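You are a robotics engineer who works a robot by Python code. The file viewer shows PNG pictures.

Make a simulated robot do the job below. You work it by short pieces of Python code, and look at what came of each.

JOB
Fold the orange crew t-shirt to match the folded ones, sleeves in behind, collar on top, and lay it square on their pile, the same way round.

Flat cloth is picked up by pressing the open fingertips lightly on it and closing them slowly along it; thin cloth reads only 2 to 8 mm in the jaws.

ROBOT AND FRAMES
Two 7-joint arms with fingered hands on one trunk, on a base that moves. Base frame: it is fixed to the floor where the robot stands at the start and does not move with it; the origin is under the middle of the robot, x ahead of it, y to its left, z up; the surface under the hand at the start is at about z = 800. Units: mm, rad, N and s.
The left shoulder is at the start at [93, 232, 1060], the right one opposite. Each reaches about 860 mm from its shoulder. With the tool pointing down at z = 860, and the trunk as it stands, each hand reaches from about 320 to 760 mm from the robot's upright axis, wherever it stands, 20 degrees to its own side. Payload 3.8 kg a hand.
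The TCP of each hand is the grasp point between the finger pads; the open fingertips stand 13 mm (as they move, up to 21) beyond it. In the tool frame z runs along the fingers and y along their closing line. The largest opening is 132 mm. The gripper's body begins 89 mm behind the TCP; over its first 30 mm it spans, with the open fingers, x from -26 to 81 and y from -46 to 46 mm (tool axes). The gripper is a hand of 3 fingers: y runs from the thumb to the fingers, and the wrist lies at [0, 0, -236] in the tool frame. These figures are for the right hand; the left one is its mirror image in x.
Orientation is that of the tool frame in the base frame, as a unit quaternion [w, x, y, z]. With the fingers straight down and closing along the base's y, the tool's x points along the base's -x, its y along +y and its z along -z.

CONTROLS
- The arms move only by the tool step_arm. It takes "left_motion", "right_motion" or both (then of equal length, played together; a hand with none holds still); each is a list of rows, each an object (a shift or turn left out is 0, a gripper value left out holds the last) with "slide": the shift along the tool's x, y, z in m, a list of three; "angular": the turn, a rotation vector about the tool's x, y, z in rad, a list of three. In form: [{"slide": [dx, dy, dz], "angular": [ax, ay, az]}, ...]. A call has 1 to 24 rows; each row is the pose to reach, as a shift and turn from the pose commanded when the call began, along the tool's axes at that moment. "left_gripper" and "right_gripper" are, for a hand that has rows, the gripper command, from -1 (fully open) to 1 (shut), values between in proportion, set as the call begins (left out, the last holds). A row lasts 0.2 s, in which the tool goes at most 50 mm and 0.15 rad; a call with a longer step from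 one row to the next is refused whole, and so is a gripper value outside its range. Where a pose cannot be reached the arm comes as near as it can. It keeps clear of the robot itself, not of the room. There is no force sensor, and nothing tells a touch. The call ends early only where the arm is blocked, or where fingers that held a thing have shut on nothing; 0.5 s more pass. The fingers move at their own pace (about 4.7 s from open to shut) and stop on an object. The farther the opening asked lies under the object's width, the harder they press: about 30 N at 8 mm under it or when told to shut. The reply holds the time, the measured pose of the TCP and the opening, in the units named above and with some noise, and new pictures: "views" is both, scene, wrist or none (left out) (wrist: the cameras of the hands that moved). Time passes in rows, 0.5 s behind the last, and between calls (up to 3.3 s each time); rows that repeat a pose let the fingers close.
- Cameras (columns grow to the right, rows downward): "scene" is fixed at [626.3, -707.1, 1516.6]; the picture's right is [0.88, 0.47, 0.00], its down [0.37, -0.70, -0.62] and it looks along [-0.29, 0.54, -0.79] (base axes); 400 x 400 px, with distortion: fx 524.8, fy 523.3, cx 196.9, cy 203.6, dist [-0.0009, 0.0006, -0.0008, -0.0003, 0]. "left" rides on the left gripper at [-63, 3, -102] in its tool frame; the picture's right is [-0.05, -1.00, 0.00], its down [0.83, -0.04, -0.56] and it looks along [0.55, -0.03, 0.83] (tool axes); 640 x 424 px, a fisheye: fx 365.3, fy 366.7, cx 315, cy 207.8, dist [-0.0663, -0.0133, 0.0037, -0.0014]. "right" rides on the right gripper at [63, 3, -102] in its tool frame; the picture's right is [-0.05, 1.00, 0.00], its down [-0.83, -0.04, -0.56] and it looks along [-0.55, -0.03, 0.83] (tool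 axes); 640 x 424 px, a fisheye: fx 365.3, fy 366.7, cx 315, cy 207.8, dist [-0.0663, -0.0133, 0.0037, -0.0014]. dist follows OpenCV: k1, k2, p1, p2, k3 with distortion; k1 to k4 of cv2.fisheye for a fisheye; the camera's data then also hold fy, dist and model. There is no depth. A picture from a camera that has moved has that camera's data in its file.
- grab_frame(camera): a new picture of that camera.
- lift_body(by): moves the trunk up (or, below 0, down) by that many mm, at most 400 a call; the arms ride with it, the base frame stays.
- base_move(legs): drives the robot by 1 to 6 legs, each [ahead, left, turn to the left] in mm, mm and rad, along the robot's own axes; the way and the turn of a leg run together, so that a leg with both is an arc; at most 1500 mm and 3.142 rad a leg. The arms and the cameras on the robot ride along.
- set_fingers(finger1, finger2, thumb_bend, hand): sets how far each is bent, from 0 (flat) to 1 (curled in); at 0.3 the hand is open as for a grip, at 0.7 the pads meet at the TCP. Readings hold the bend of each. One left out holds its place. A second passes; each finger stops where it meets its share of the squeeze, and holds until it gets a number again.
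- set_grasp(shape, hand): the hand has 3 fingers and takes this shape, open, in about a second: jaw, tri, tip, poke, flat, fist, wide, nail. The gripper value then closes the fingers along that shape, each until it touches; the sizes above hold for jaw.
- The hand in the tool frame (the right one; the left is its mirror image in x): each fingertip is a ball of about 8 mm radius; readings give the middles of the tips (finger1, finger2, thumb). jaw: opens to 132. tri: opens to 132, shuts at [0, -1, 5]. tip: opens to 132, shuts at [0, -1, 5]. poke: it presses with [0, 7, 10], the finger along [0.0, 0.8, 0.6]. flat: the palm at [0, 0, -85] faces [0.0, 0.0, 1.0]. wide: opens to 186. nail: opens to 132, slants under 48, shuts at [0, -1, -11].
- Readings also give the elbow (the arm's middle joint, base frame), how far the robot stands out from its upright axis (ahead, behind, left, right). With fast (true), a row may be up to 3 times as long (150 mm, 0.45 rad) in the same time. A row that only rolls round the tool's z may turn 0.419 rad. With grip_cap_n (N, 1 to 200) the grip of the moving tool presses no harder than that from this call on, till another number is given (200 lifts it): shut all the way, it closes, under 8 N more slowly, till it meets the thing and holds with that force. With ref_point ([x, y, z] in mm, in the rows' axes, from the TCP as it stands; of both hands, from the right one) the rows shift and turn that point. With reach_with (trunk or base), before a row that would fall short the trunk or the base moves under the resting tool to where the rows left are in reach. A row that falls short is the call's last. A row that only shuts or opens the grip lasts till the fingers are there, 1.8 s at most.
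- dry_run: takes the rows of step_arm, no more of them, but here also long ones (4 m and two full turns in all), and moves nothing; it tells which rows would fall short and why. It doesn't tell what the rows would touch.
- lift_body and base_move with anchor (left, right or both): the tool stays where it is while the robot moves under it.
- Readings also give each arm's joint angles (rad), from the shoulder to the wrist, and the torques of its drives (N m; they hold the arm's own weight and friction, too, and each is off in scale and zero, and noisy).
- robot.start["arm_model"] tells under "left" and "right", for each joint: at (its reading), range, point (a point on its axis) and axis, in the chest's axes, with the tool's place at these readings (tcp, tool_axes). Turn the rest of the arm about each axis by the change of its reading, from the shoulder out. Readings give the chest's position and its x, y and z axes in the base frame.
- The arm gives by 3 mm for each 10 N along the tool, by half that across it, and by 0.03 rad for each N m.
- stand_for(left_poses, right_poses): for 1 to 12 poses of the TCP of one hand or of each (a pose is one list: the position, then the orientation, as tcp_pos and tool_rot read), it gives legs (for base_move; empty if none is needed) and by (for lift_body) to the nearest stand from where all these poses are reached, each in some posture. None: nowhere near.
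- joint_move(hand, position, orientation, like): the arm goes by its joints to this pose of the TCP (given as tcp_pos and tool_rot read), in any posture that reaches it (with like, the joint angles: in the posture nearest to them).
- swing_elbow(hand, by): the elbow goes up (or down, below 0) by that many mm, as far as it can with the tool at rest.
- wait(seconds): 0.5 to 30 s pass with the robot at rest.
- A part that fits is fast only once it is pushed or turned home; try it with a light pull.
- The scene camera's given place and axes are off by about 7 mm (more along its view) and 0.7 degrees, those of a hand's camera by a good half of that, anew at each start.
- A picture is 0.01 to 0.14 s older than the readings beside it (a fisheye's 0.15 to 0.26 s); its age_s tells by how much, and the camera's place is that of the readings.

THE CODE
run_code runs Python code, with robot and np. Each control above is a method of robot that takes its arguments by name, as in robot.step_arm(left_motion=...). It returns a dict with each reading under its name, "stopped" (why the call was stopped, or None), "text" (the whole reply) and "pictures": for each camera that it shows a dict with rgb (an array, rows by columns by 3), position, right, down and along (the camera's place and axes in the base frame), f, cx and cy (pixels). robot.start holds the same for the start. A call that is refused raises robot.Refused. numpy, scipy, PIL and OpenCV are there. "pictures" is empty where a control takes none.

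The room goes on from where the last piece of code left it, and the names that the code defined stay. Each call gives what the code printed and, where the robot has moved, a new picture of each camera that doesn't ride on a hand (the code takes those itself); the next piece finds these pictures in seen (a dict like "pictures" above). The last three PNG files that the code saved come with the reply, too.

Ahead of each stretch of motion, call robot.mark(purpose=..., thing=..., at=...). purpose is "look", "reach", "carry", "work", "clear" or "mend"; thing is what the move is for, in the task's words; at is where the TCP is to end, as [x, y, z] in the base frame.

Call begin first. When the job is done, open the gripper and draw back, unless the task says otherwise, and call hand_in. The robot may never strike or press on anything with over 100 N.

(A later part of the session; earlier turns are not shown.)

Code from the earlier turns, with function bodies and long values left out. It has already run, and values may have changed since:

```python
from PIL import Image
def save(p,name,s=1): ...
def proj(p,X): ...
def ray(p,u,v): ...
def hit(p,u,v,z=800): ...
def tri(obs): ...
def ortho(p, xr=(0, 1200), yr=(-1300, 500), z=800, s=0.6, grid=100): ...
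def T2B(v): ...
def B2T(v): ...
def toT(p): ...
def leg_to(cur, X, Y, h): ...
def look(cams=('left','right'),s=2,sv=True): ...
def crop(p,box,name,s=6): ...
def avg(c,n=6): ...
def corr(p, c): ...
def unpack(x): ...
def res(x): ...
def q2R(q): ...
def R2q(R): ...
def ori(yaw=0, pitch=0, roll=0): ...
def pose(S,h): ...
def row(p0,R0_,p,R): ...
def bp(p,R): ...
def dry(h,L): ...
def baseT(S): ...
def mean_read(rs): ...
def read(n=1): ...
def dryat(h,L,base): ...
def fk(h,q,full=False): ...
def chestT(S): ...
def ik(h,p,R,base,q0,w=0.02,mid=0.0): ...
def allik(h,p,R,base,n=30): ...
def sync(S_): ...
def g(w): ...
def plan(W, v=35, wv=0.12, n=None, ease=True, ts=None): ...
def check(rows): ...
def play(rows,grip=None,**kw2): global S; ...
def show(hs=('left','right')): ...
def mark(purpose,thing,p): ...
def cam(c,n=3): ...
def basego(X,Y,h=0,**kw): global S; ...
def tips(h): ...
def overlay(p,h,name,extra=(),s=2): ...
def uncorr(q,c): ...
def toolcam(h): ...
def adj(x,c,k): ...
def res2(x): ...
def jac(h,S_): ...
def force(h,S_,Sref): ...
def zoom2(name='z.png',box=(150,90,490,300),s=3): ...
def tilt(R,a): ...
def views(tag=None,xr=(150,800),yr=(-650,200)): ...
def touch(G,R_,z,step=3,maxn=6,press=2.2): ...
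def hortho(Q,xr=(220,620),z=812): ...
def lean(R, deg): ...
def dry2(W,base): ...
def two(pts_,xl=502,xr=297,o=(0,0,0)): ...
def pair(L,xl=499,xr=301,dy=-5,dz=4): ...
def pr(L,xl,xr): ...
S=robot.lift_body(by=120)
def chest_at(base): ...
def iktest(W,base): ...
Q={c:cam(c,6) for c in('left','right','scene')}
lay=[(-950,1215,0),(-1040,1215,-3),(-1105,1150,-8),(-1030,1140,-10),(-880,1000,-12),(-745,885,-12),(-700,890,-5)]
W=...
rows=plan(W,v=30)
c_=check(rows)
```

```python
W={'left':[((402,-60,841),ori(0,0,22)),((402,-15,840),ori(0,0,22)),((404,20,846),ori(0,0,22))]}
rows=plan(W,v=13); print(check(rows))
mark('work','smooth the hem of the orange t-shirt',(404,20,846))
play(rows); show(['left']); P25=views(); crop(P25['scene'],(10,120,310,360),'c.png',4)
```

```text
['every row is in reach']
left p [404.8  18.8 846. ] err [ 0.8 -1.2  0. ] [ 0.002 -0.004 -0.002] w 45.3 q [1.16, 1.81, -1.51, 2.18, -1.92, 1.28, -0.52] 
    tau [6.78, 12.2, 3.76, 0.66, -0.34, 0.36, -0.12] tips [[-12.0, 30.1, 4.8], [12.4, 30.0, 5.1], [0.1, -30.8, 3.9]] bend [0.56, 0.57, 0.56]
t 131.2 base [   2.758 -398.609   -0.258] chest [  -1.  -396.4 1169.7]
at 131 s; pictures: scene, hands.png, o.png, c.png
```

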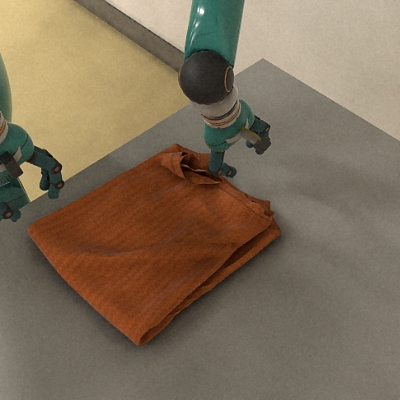

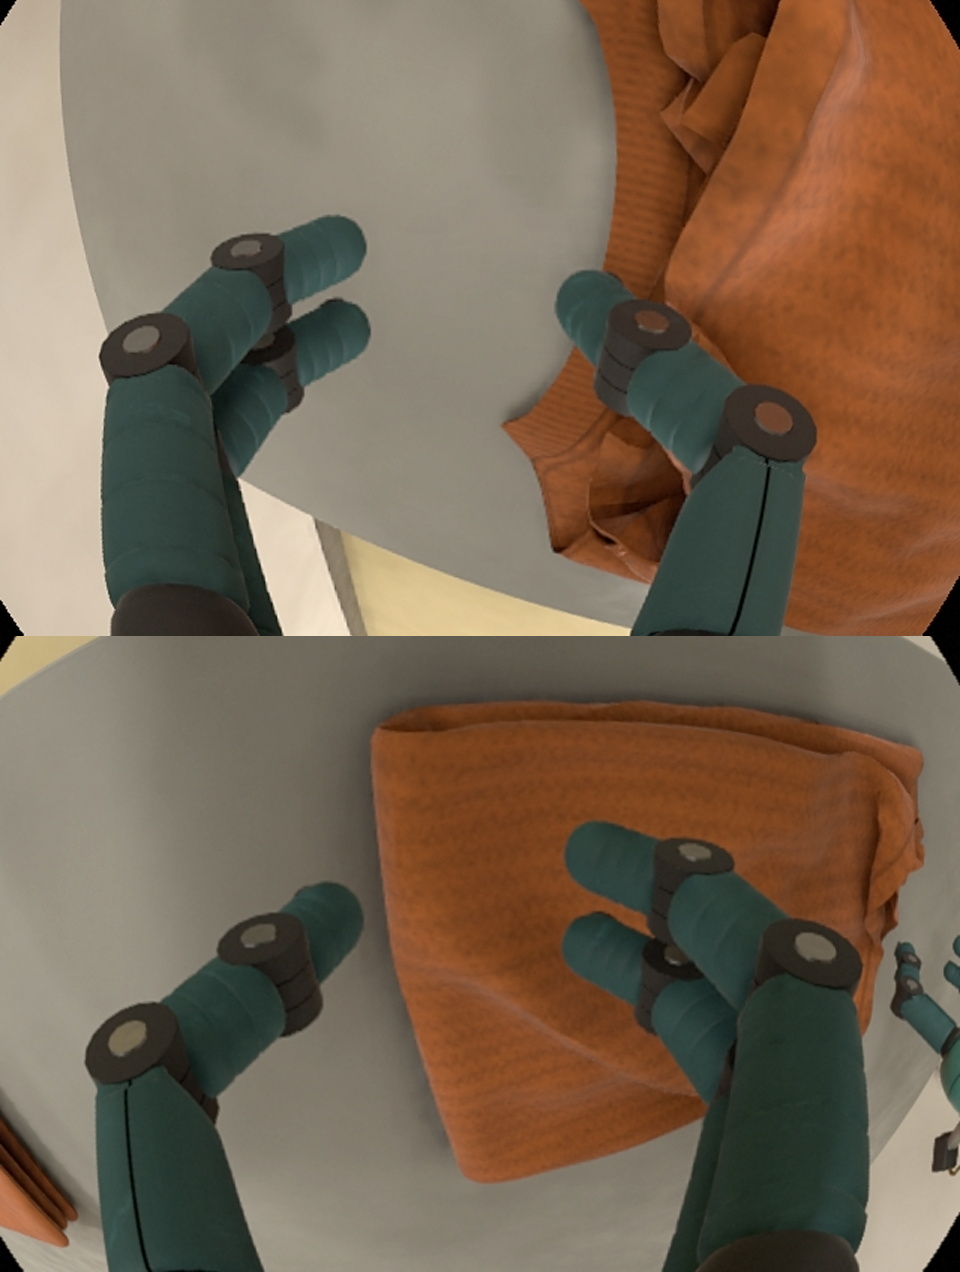

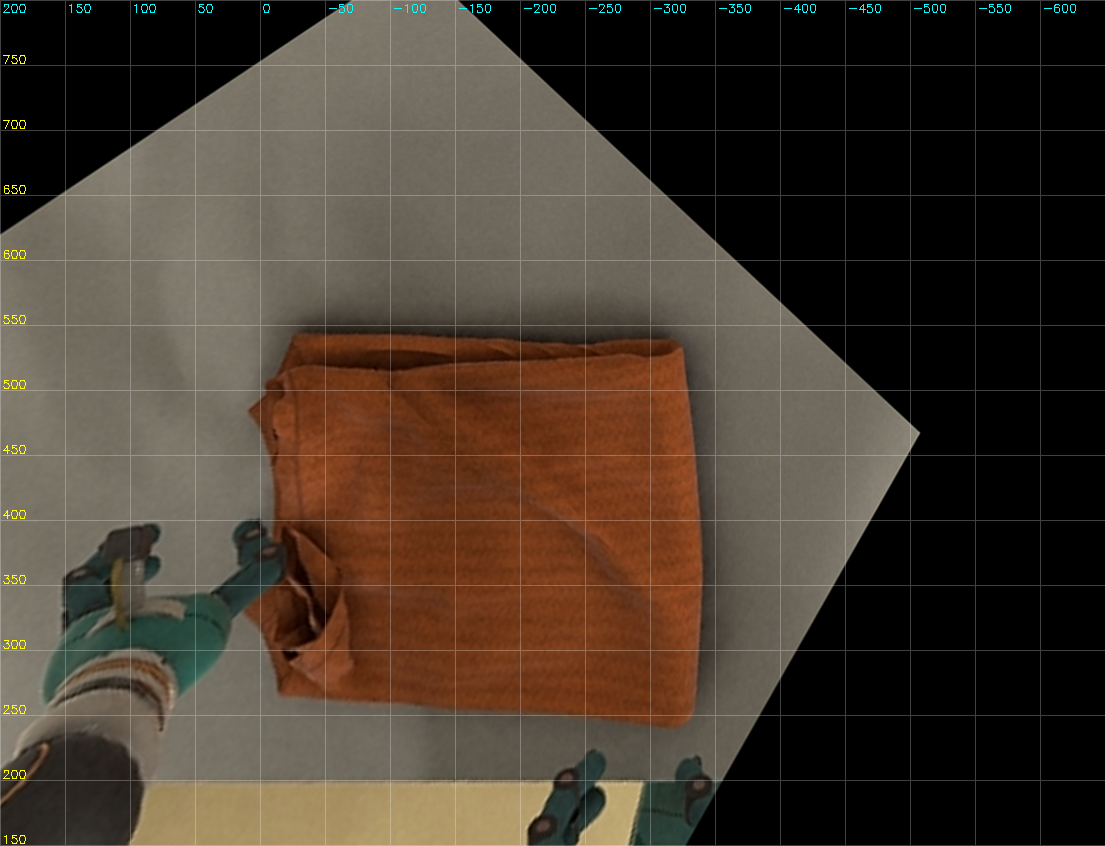

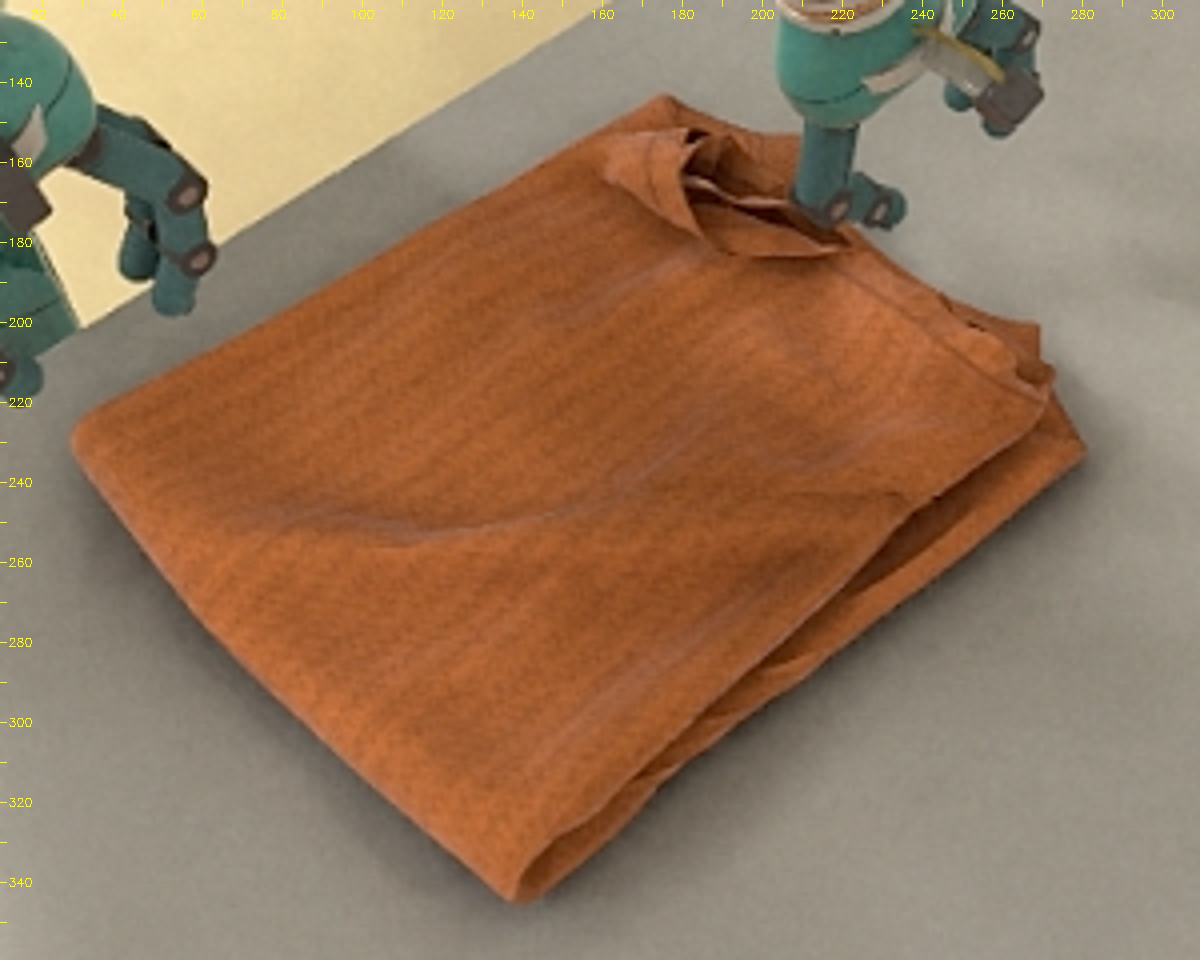

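```python
W={'left':[((420,0,900),ori(0,0,19)),((480,-200,920),ori(0,0,11)),((505,-314,875),ori(0,0,8))],
   'right':[((288,-320,912),ori(0,0,8)),((288,-322,900),ori(0,0,8)),((288,-325,880),ori(0,0,8))]}
rows=plan(W,v=36); print(len(rows['left']),check(rows))
mark('reach','cross fold of the orange t-shirt',(505,-314,875))
play(rows); show()
P26={c:cam(c) for c in('left','right','scene')}
for h in('left','right'): overlay(P26[h],h,h+'.png')
Image.fromarray(np.hstack([ortho(P26[h],xr=(200,600),yr=(-450,-150),z=812,s=2,grid=50) for h in('left','right')])).save('o2.png')
```

```text
13 ['every row is in reach']
left p [ 505.4 -315.9  874.8] err [ 0.4 -1.9 -0.2] [-0.007 -0.001 -0.004] w 45.3 q [1.51, 1.0, -1.38, 1.74, -1.66, 1.51, -0.23] 
    tau [13.56, 8.57, 4.07, 0.52, -0.26, 0.01, -0.23] tips [[-12.0, 30.1, 4.8], [12.4, 30.0, 5.1], [0.1, -30.8, 3.9]] bend [0.56, 0.57, 0.56]
right p [ 288.1 -325.3  880.2] err [ 0.1 -0.3  0.2] [-0.003 -0.004  0.003] w 44.3 q [1.42, 0.15, -1.19, 1.85, 1.22, -1.64, 0.07] 
    tau [12.99, 1.18, 6.93, 2.36, -0.06, 0.29, 0.08] tips [[12.2, 29.5, 5.6], [-11.5, 29.5, 4.9], [-0.5, -31.3, 3.6]] bend [0.57, 0.57, 0.57]
t 134.4 base [   2.758 -398.609   -0.258] chest [  -1.  -396.4 1169.7]
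at 134 s; pictures: scene, left.png, right.png, o2.png
```

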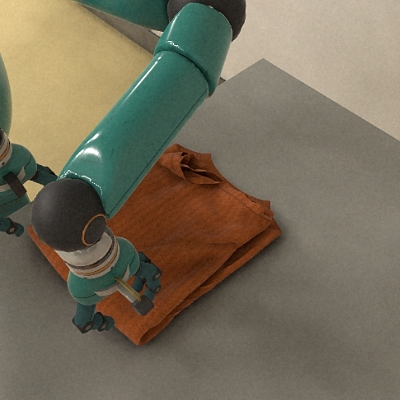

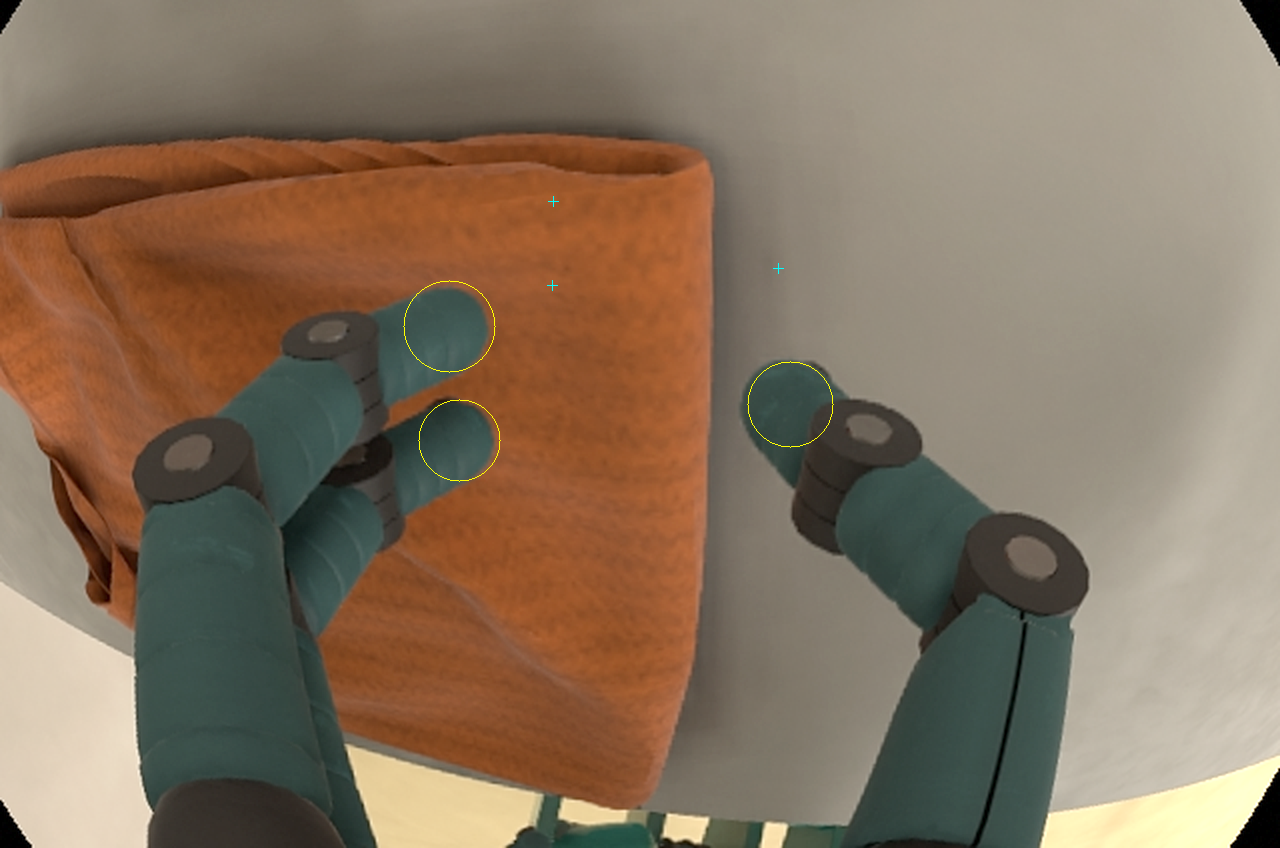

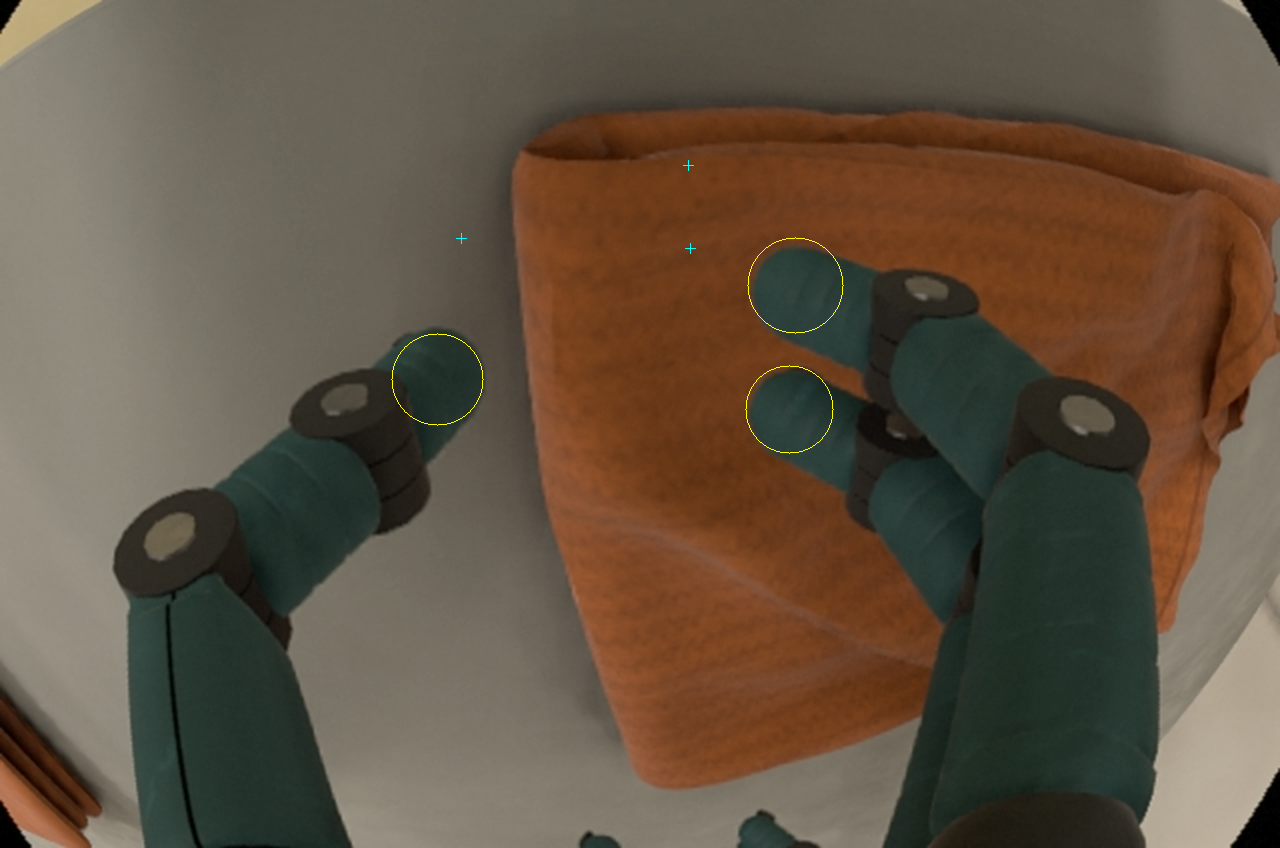

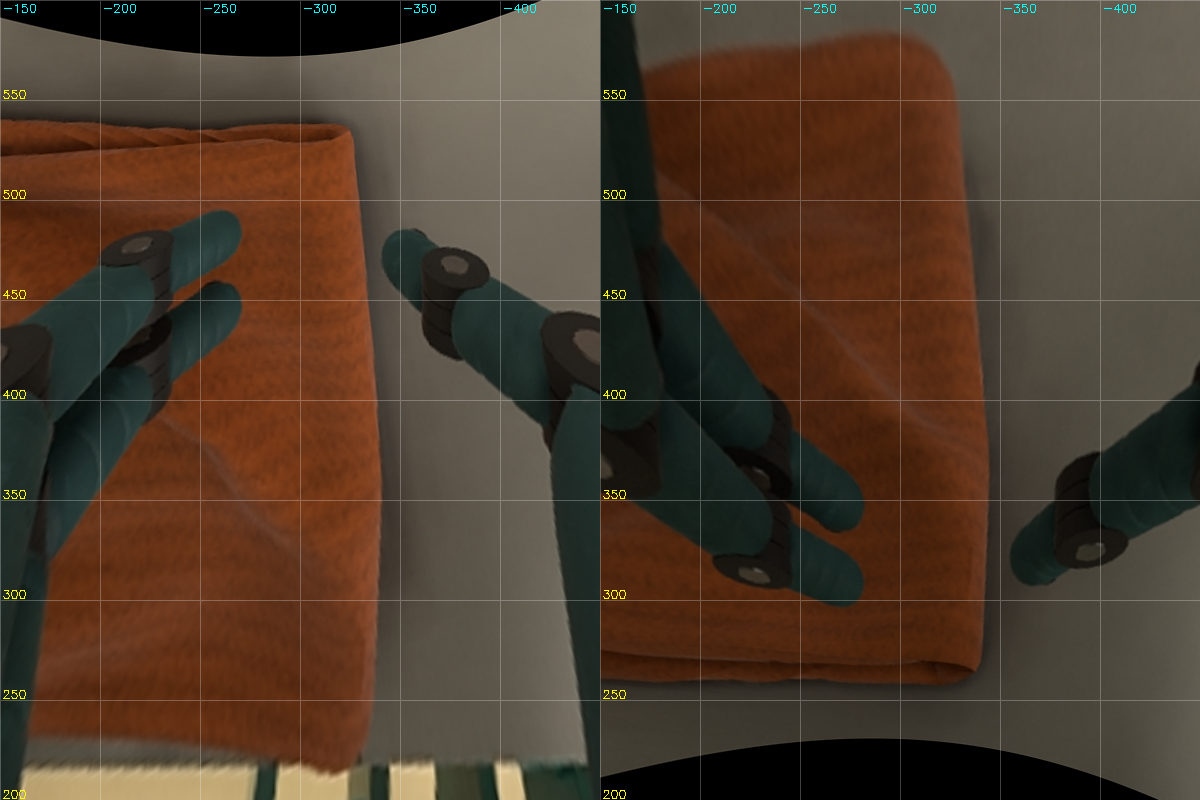

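```python
gL=np.array([501,-318,0.]); gR=np.array([294,-331,0.]); RL=RR=ori(0,0,9.5)
mark('reach','cross fold of the orange t-shirt',gL+[0,0,813])
play(plan({'left':[(gL+[0,0,824],RL)],'right':[(gR+[0,0,829],RR)]},v=16)); Sref=S; show()
zc=touch({'left':gL,'right':gR},{'left':RL,'right':RR},{'left':813,'right':818},step=2.5); print(zc); show(); zoom2()
```

```text
left p [ 500.9 -319.5  824.1] err [-0.1 -1.5  0.1] [ 0.007  0.001 -0.004] w 45.3 q [1.44, 0.93, -1.42, 1.7, -1.73, 1.45, -0.21] 
    tau [13.42, 8.69, 4.65, 1.06, -0.29, -0.11, -0.23] tips [[-12.0, 30.1, 4.8], [12.4, 30.0, 5.1], [0.1, -30.8, 3.9]] bend [0.56, 0.57, 0.56]
right p [ 294.5 -331.3  828.5] err [ 0.5 -0.3 -0.5] [-0.001 -0.     0.004] w 44.3 q [1.34, 0.18, -1.27, 1.81, 1.13, -1.54, 0.0] 
    tau [13.11, 1.4, 6.44, 2.98, -0.17, 0.35, 0.12] tips [[12.2, 29.5, 5.6], [-11.5, 29.5, 4.9], [-0.5, -31.3, 3.6]] bend [0.57, 0.57, 0.57]
t 135.8 base [   2.758 -398.609   -0.258] chest [  -0.9 -396.4 1169.7]
0 left cmd 813 meas 814.6 F [-0.3 -2.   3.3]
0 right cmd 818 meas 821.0 F [ 0.1 -1.8  7.4]
{'left': np.float64(814.6000000000003), 'right': np.float64(821.0000000000002)}
left p [ 500.9 -320.1  814.6] err [-0.1 -2.1  1.6] [ 0.001 -0.004 -0.003] w 45.6 q [1.43, 0.92, -1.44, 1.68, -1.75, 1.44, -0.21] 
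    tau [12.4, 8.71, 2.76, -0.03, -0.32, 0.23, -0.14] tips [[-12.0, 30.1, 4.8], [12.4, 30.0, 5.1], [0.4, -31.2, 3.3]] bend [0.56, 0.57, 0.56]
right p [ 294.6 -331.5  821. ] err [ 0.6 -0.5  3. ] [ 0.001 -0.003  0.004] w 44.3 q [1.32, 0.18, -1.28, 1.8, 1.11, -1.52, -0.0] 
    tau [11.53, 0.57, 4.55, 1.21, 0.01, 0.4, 0.11] tips [[12.2, 29.5, 5.6], [-11.5, 29.5, 4.9], [-0.5, -31.3, 3.6]] bend [0.57, 0.57, 0.57]
t 136.5 base [   2.697 -398.737   -0.258] chest [  -2.  -396.5 1170. ]
at 136 s; pictures: scene, z.png
```

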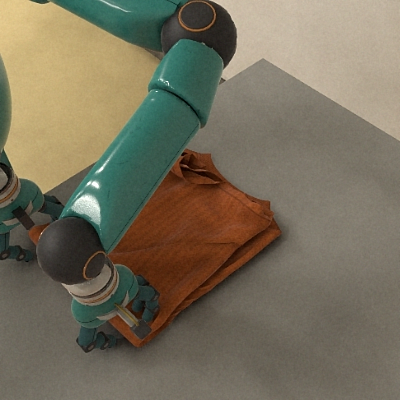

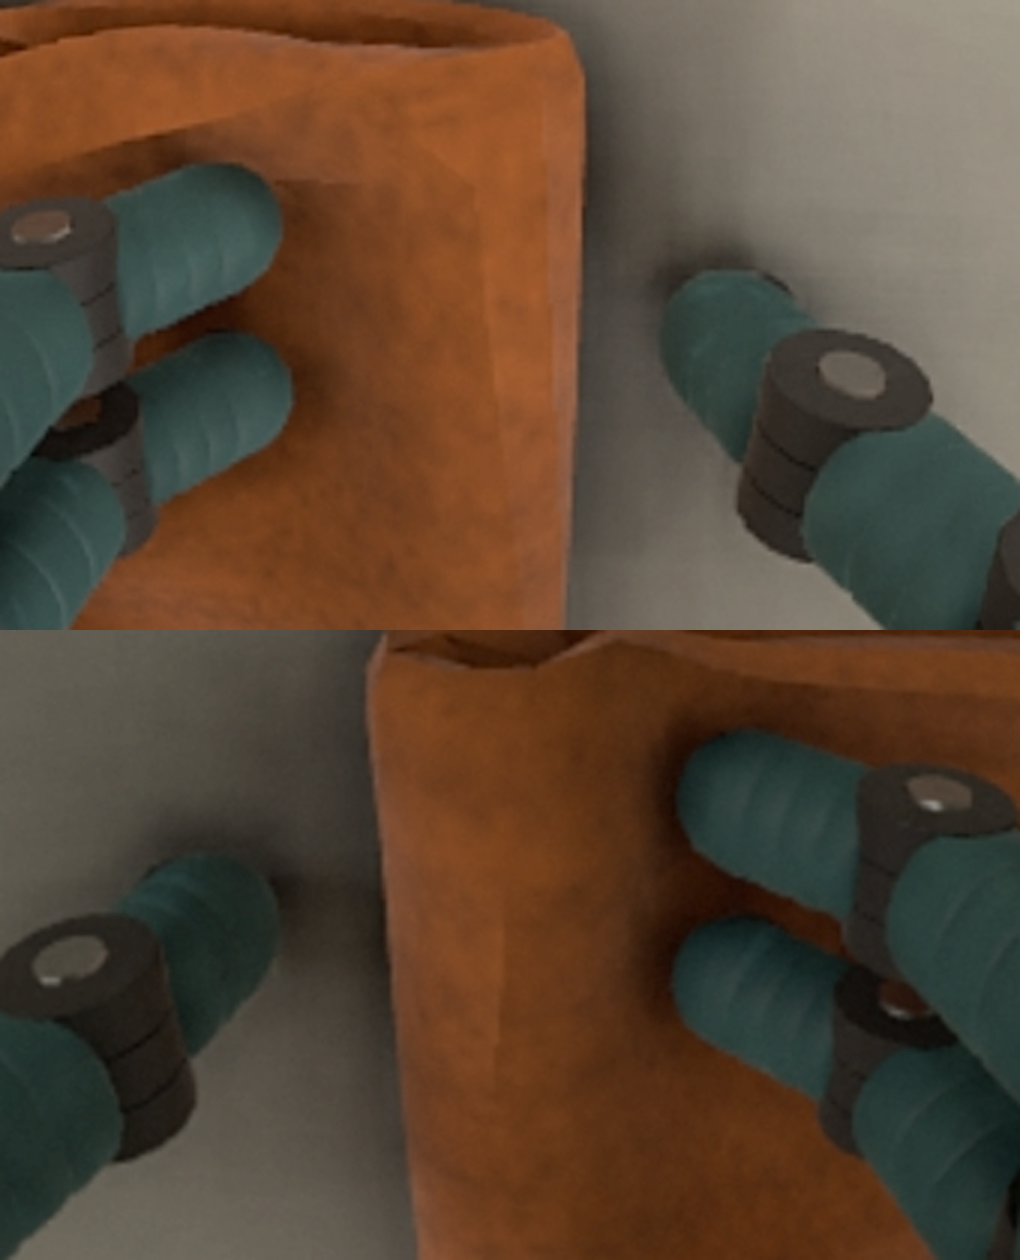

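```python
def scoop(G,zc,s):
    R_=ori(0,0,9.5); p=G+[0,0,zc-1.8]
    F=p+R_@[0,30,5]; T=p+R_@[0,-31,4]
    D=(F[2]-T[2])-(30-s)/20*2.0
    a=np.degrees(np.arcsin(min((D+1)/(2*s+1),0.34))); R2=ori(0,0,a)
    f=R2@[0,s,5]; t=R2@[0,-s-1,4]
    return np.array([G[0],F[1]-f[1],T[2]-t[2]]),R2
ss=[28,25.2,22.4,19.6,16.8,14,12,11,11,11,11,11]
rows={'left':[scoop(gL,814.6,s) for s in ss],'right':[scoop(gR,821.0,s) for s in ss]}
print([p.round(1).tolist() for p,R in rows['left']][:8],check(rows))
mark('work','pinch the cross fold of the orange t-shirt',rows['left'][-1][0])
play(rows,{'left':1,'right':1}); show(); zoom2(); P27=views()
```

```text
[[501.0, -316.0, 812.7], [501.0, -313.3, 812.6], [501.0, -310.5, 812.4], [501.0, -307.8, 812.3], [501.0, -305.1, 812.1], [501.0, -302.4, 812.0], [501.0, -300.6, 811.8], [501.0, -299.6, 811.6]] ['every row is in reach']
left p [ 501.5 -301.2  815.6] err [ 0.5 -1.6  4. ] [ 0.002 -0.005  0.001] w 5.3 q [1.49, 0.85, -1.52, 1.62, -1.75, 1.57, -0.19] 
    tau [11.56, 6.66, 2.67, 0.95, -0.19, -1.13, -0.26] tips [[-12.4, 8.5, 5.1], [12.1, 8.8, 5.2], [-0.6, -11.8, 3.0]] bend [0.7, 0.69, 0.67]
right p [ 294.9 -312.4  821.3] err [0.9 0.3 3.3] [-0.008 -0.001 -0.   ] w 7.8 q [1.24, 0.22, -1.25, 1.85, 1.08, -1.38, -0.06] 
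    tau [10.19, 2.34, 3.59, 1.64, -0.01, -0.53, 0.12] tips [[12.5, 6.6, 4.9], [-12.1, 8.1, 4.7], [0.6, -14.8, 3.2]] bend [0.71, 0.7, 0.66]
t 139.2 base [   2.758 -398.609   -0.258] chest [  -1.5 -396.3 1169.4]
at 139 s; pictures: scene, z.png, hands.png, o.png
```

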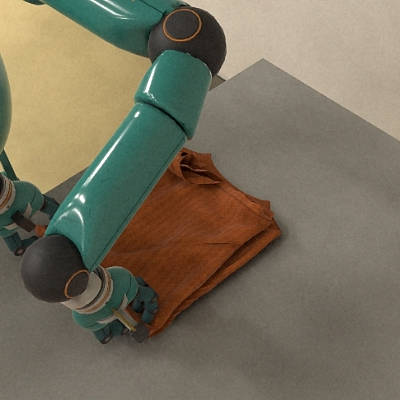

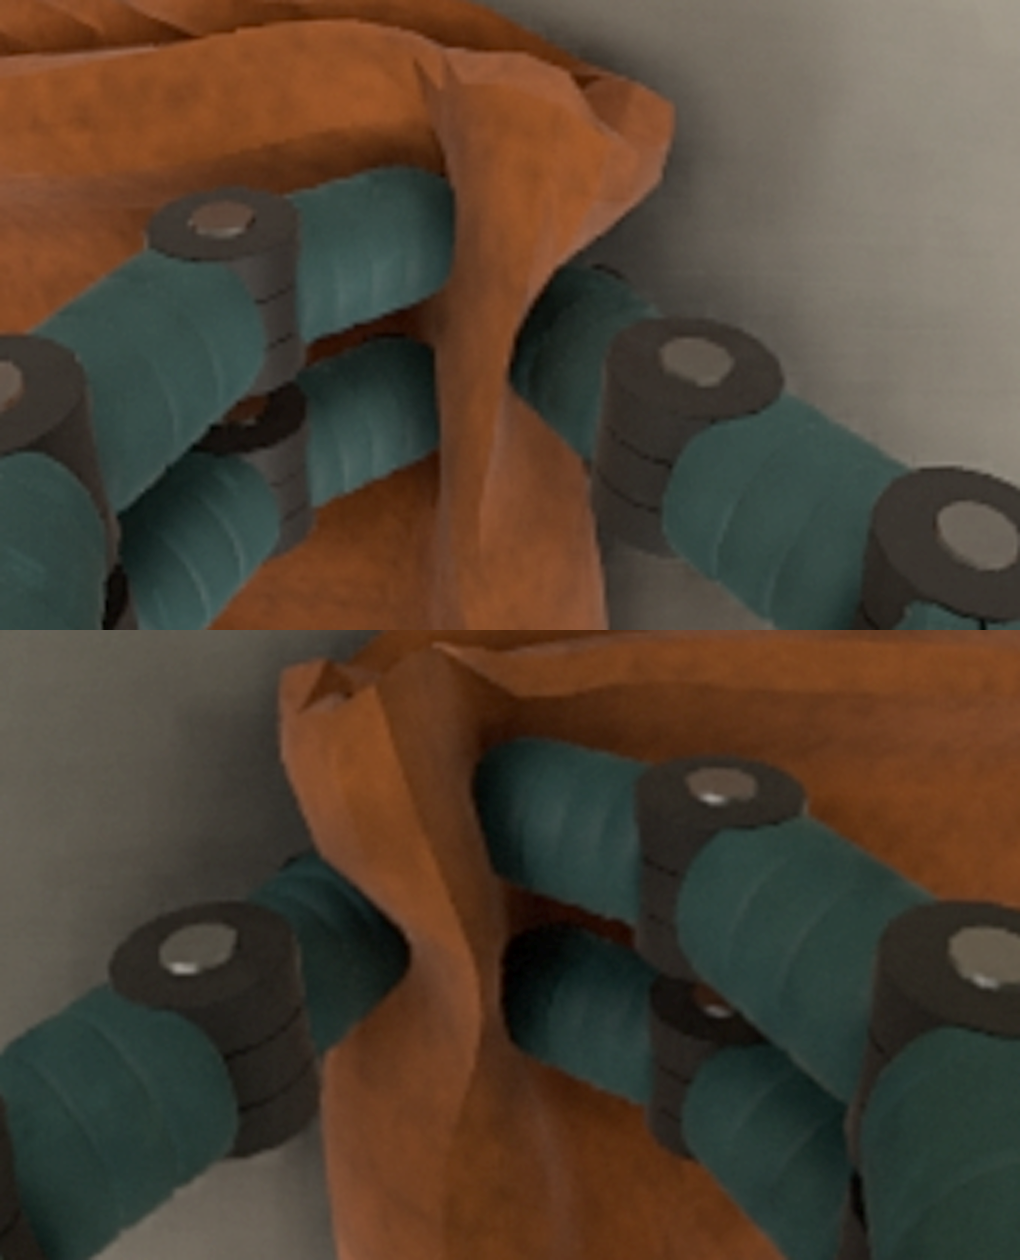

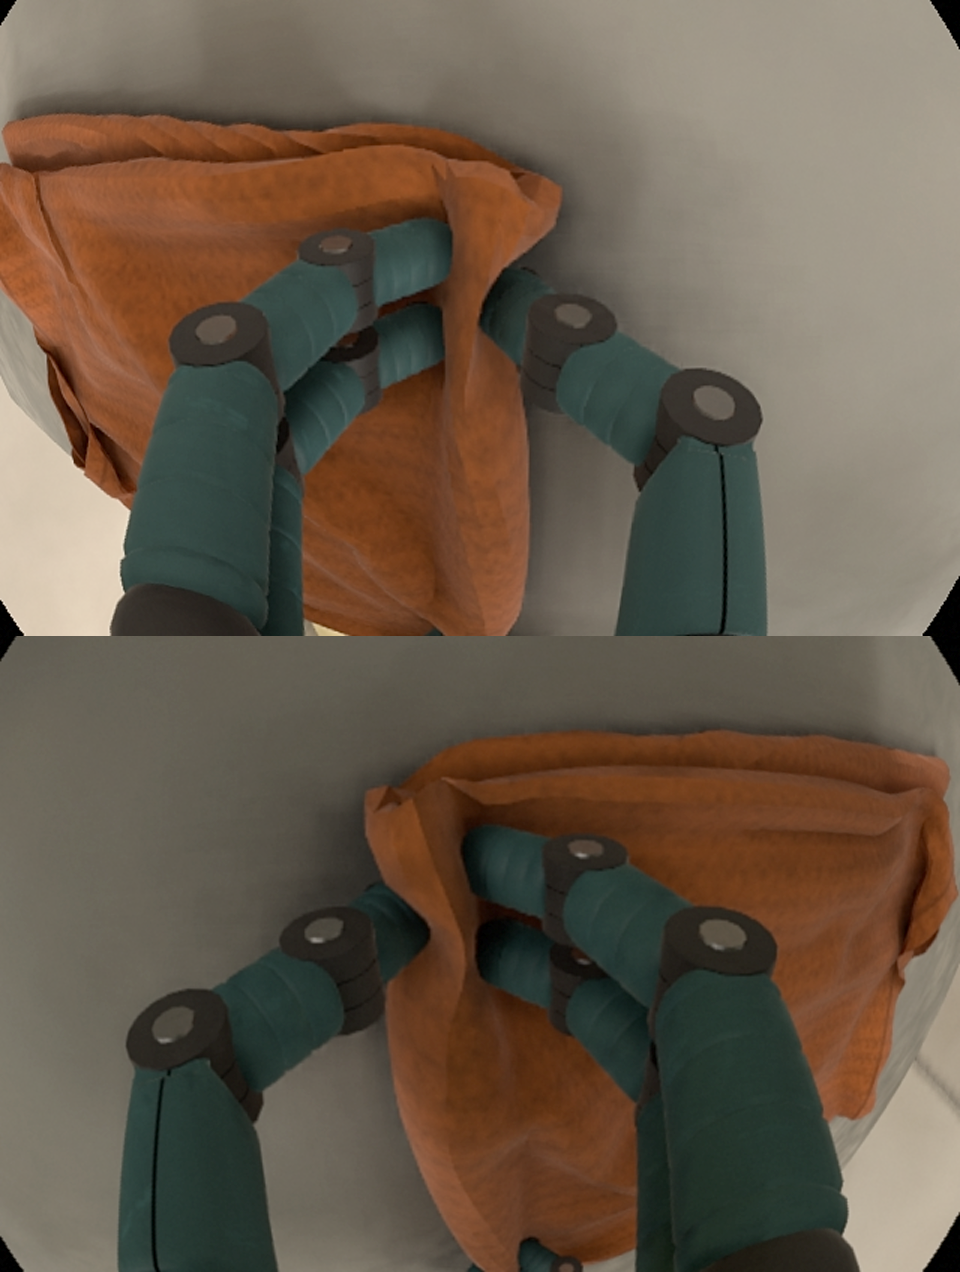

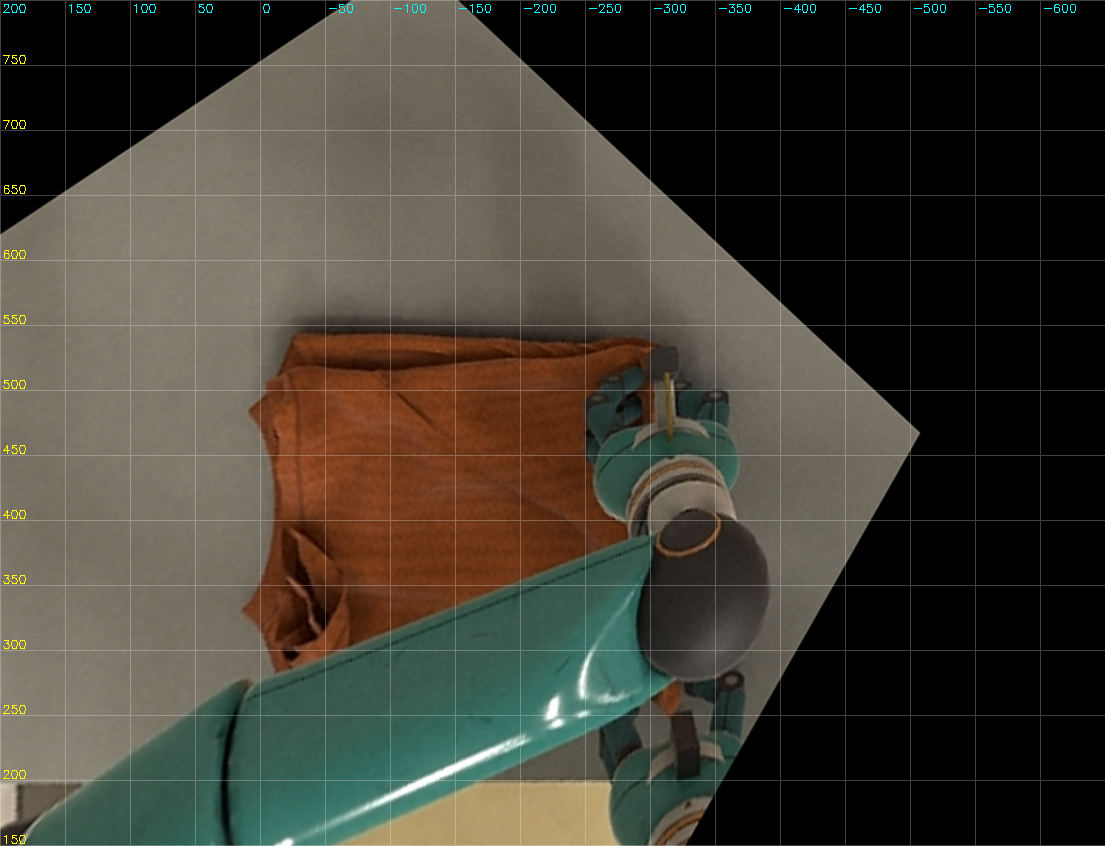

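```python
def hold(L,xl=502,xr=293):
    # rows: (y, z, roll, dy of the right hand, dz of the right hand)
    return {'left':[((xl,y,z),ori(0,0,r)) for y,z,r,dy,dz in L],'right':[((xr,y+dy,z+dz),ori(0,0,r)) for y,z,r,dy,dz in L]}
rows=plan(hold([(-298,845,19,-13,7),(-285,910,16,-11,10),(-280,985,12,-8,13)]),v=20); print(check(rows))
mark('carry','folded orange t-shirt',(502,-280,985))
play(rows); show(); P28=views(); save(P28['scene'],'scene.png',2.5)
```

```text
['every row is in reach']
left p [ 501.8 -281.3  985.2] err [-0.2 -1.3  0.2] [-0.002 -0.001  0.002] w 5.0 q [1.68, 1.13, -1.31, 1.82, -1.49, 1.72, -0.26] 
    tau [14.17, 7.43, 4.53, 0.25, -0.22, 0.29, -0.18] tips [[-12.4, 8.5, 5.1], [12.2, 8.2, 4.9], [-0.6, -11.8, 3.0]] bend [0.7, 0.7, 0.67]
right p [ 293.6 -288.2  997.3] err [ 0.6 -0.2 -0.7] [ 0.005  0.004 -0.001] w 7.8 q [1.66, 0.1, -1.0, 1.78, 1.43, -1.7, 0.12] 
    tau [14.45, 3.26, 7.8, 1.1, 0.11, 0.21, 0.13] tips [[11.5, 6.3, 4.9], [-11.8, 7.2, 4.5], [0.1, -13.9, 3.4]] bend [0.71, 0.7, 0.66]
t 142.0 base [   2.758 -398.609   -0.258] chest [  -0.3 -396.4 1169.1]
at 143 s; pictures: scene, hands.png, o.png, scene.png
```

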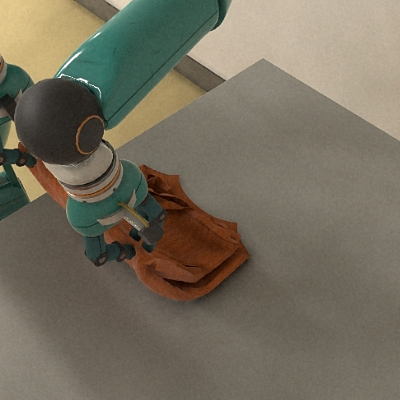

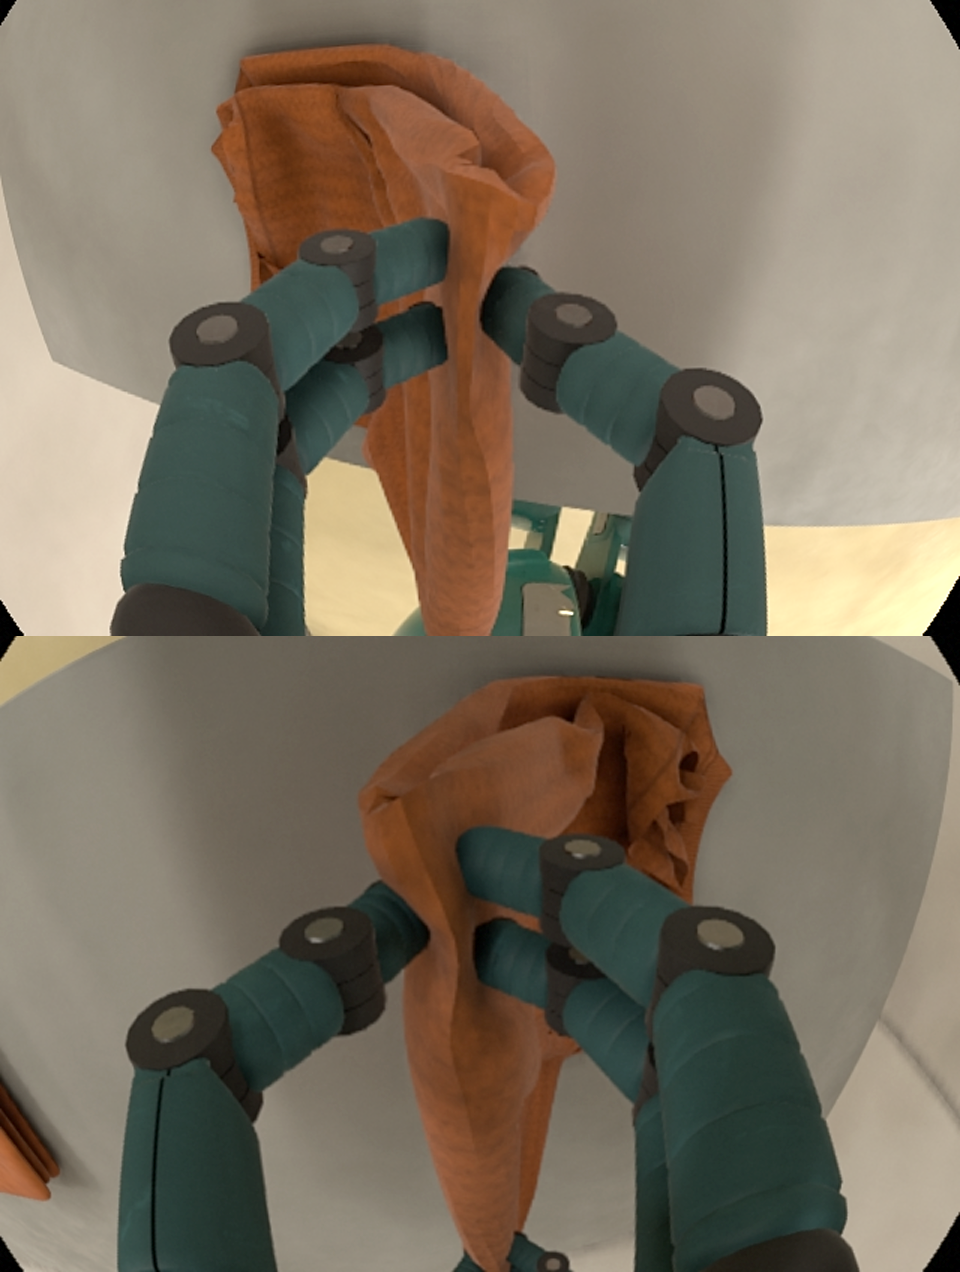

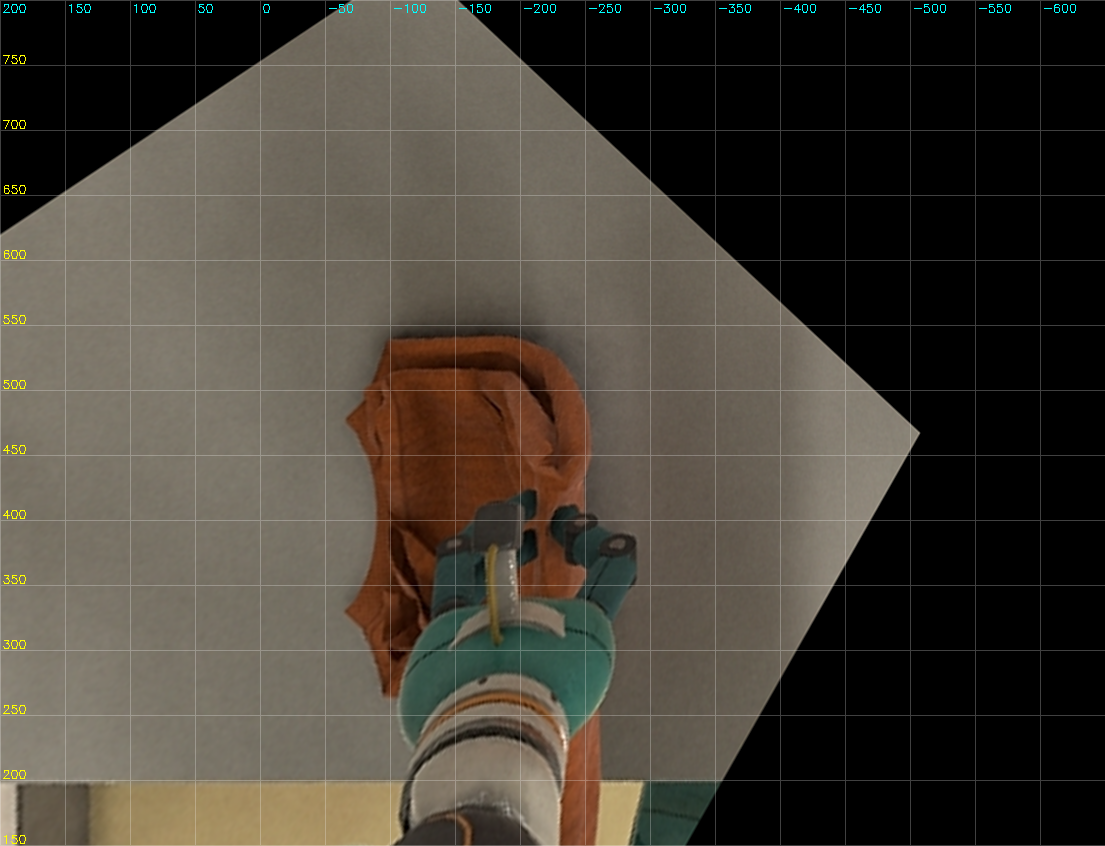

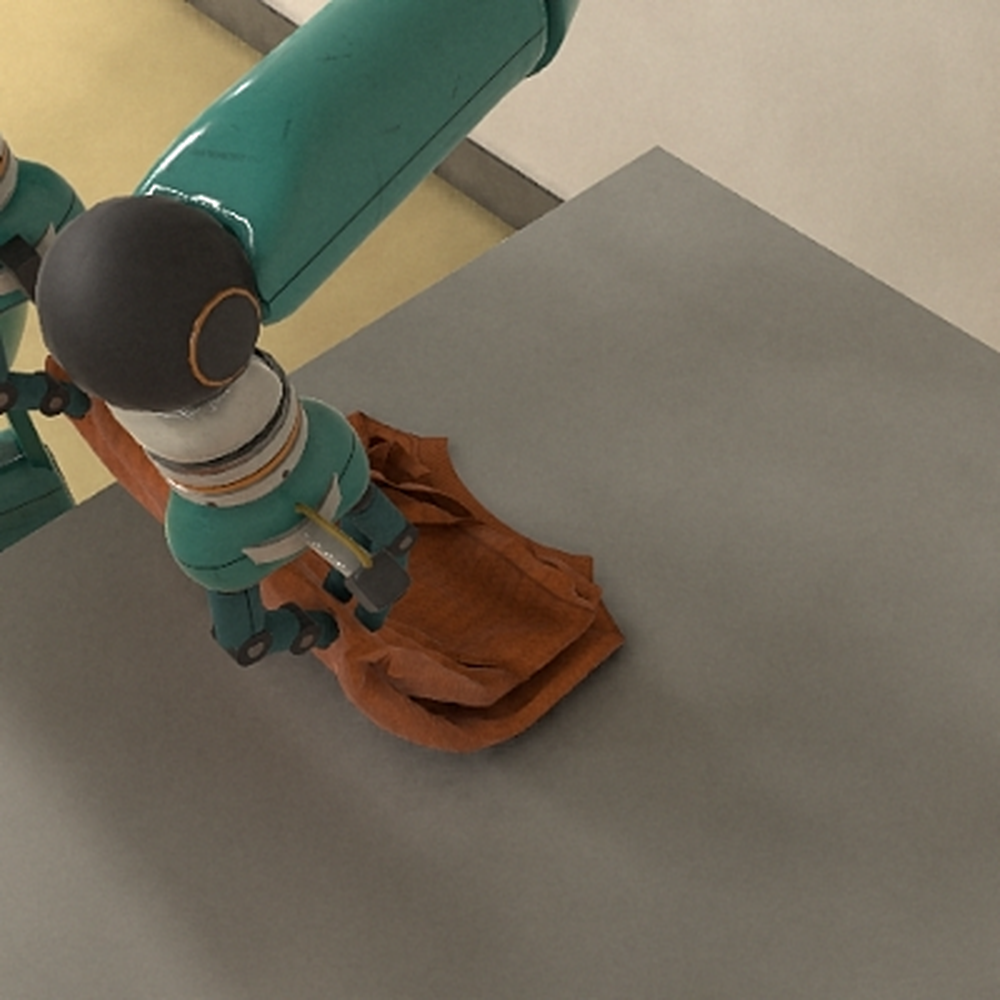

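```python
rows=plan(hold([(-283,1070,8,-5,14),(-295,1140,4,-2,15),(-345,1192,1,0,15),(-410,1205,0,0,15)]),v=20); print(len(rows['left']),check(rows))
mark('carry','folded orange t-shirt',(502,-410,1205))
play(rows); show(); P29=views(); save(P29['scene'],'scene.png',2.5)
```

```text
17 ['every row is in reach']
left p [ 502.1 -411.8 1204.9] err [ 0.1 -1.8 -0.1] [-0.003 -0.006  0.003] w 4.7 q [2.18, 0.89, -1.36, 1.32, -1.12, 1.84, -0.35] 
    tau [14.42, 6.78, 4.02, -0.98, -0.15, -0.28, -0.29] tips [[-12.4, 8.5, 5.1], [12.5, 7.6, 5.5], [-0.1, -12.5, 2.5]] bend [0.7, 0.7, 0.67]
right p [ 293.5 -411.2 1219.5] err [ 0.5 -1.2 -0.5] [ 0.004 -0.003  0.003] w 7.8 q [2.3, 0.57, -1.09, 1.65, 2.18, -1.78, -0.1] 
    tau [13.37, 5.42, 6.19, -5.1, -0.04, 0.01, 0.11] tips [[11.5, 5.7, 3.9], [-11.9, 7.3, 4.1], [1.2, -15.0, 3.4]] bend [0.71, 0.71, 0.66]
t 146.5 base [   2.758 -398.609   -0.258] chest [  -1.5 -395.9 1170.3]
at 147 s; pictures: scene, hands.png, o.png, scene.png
```

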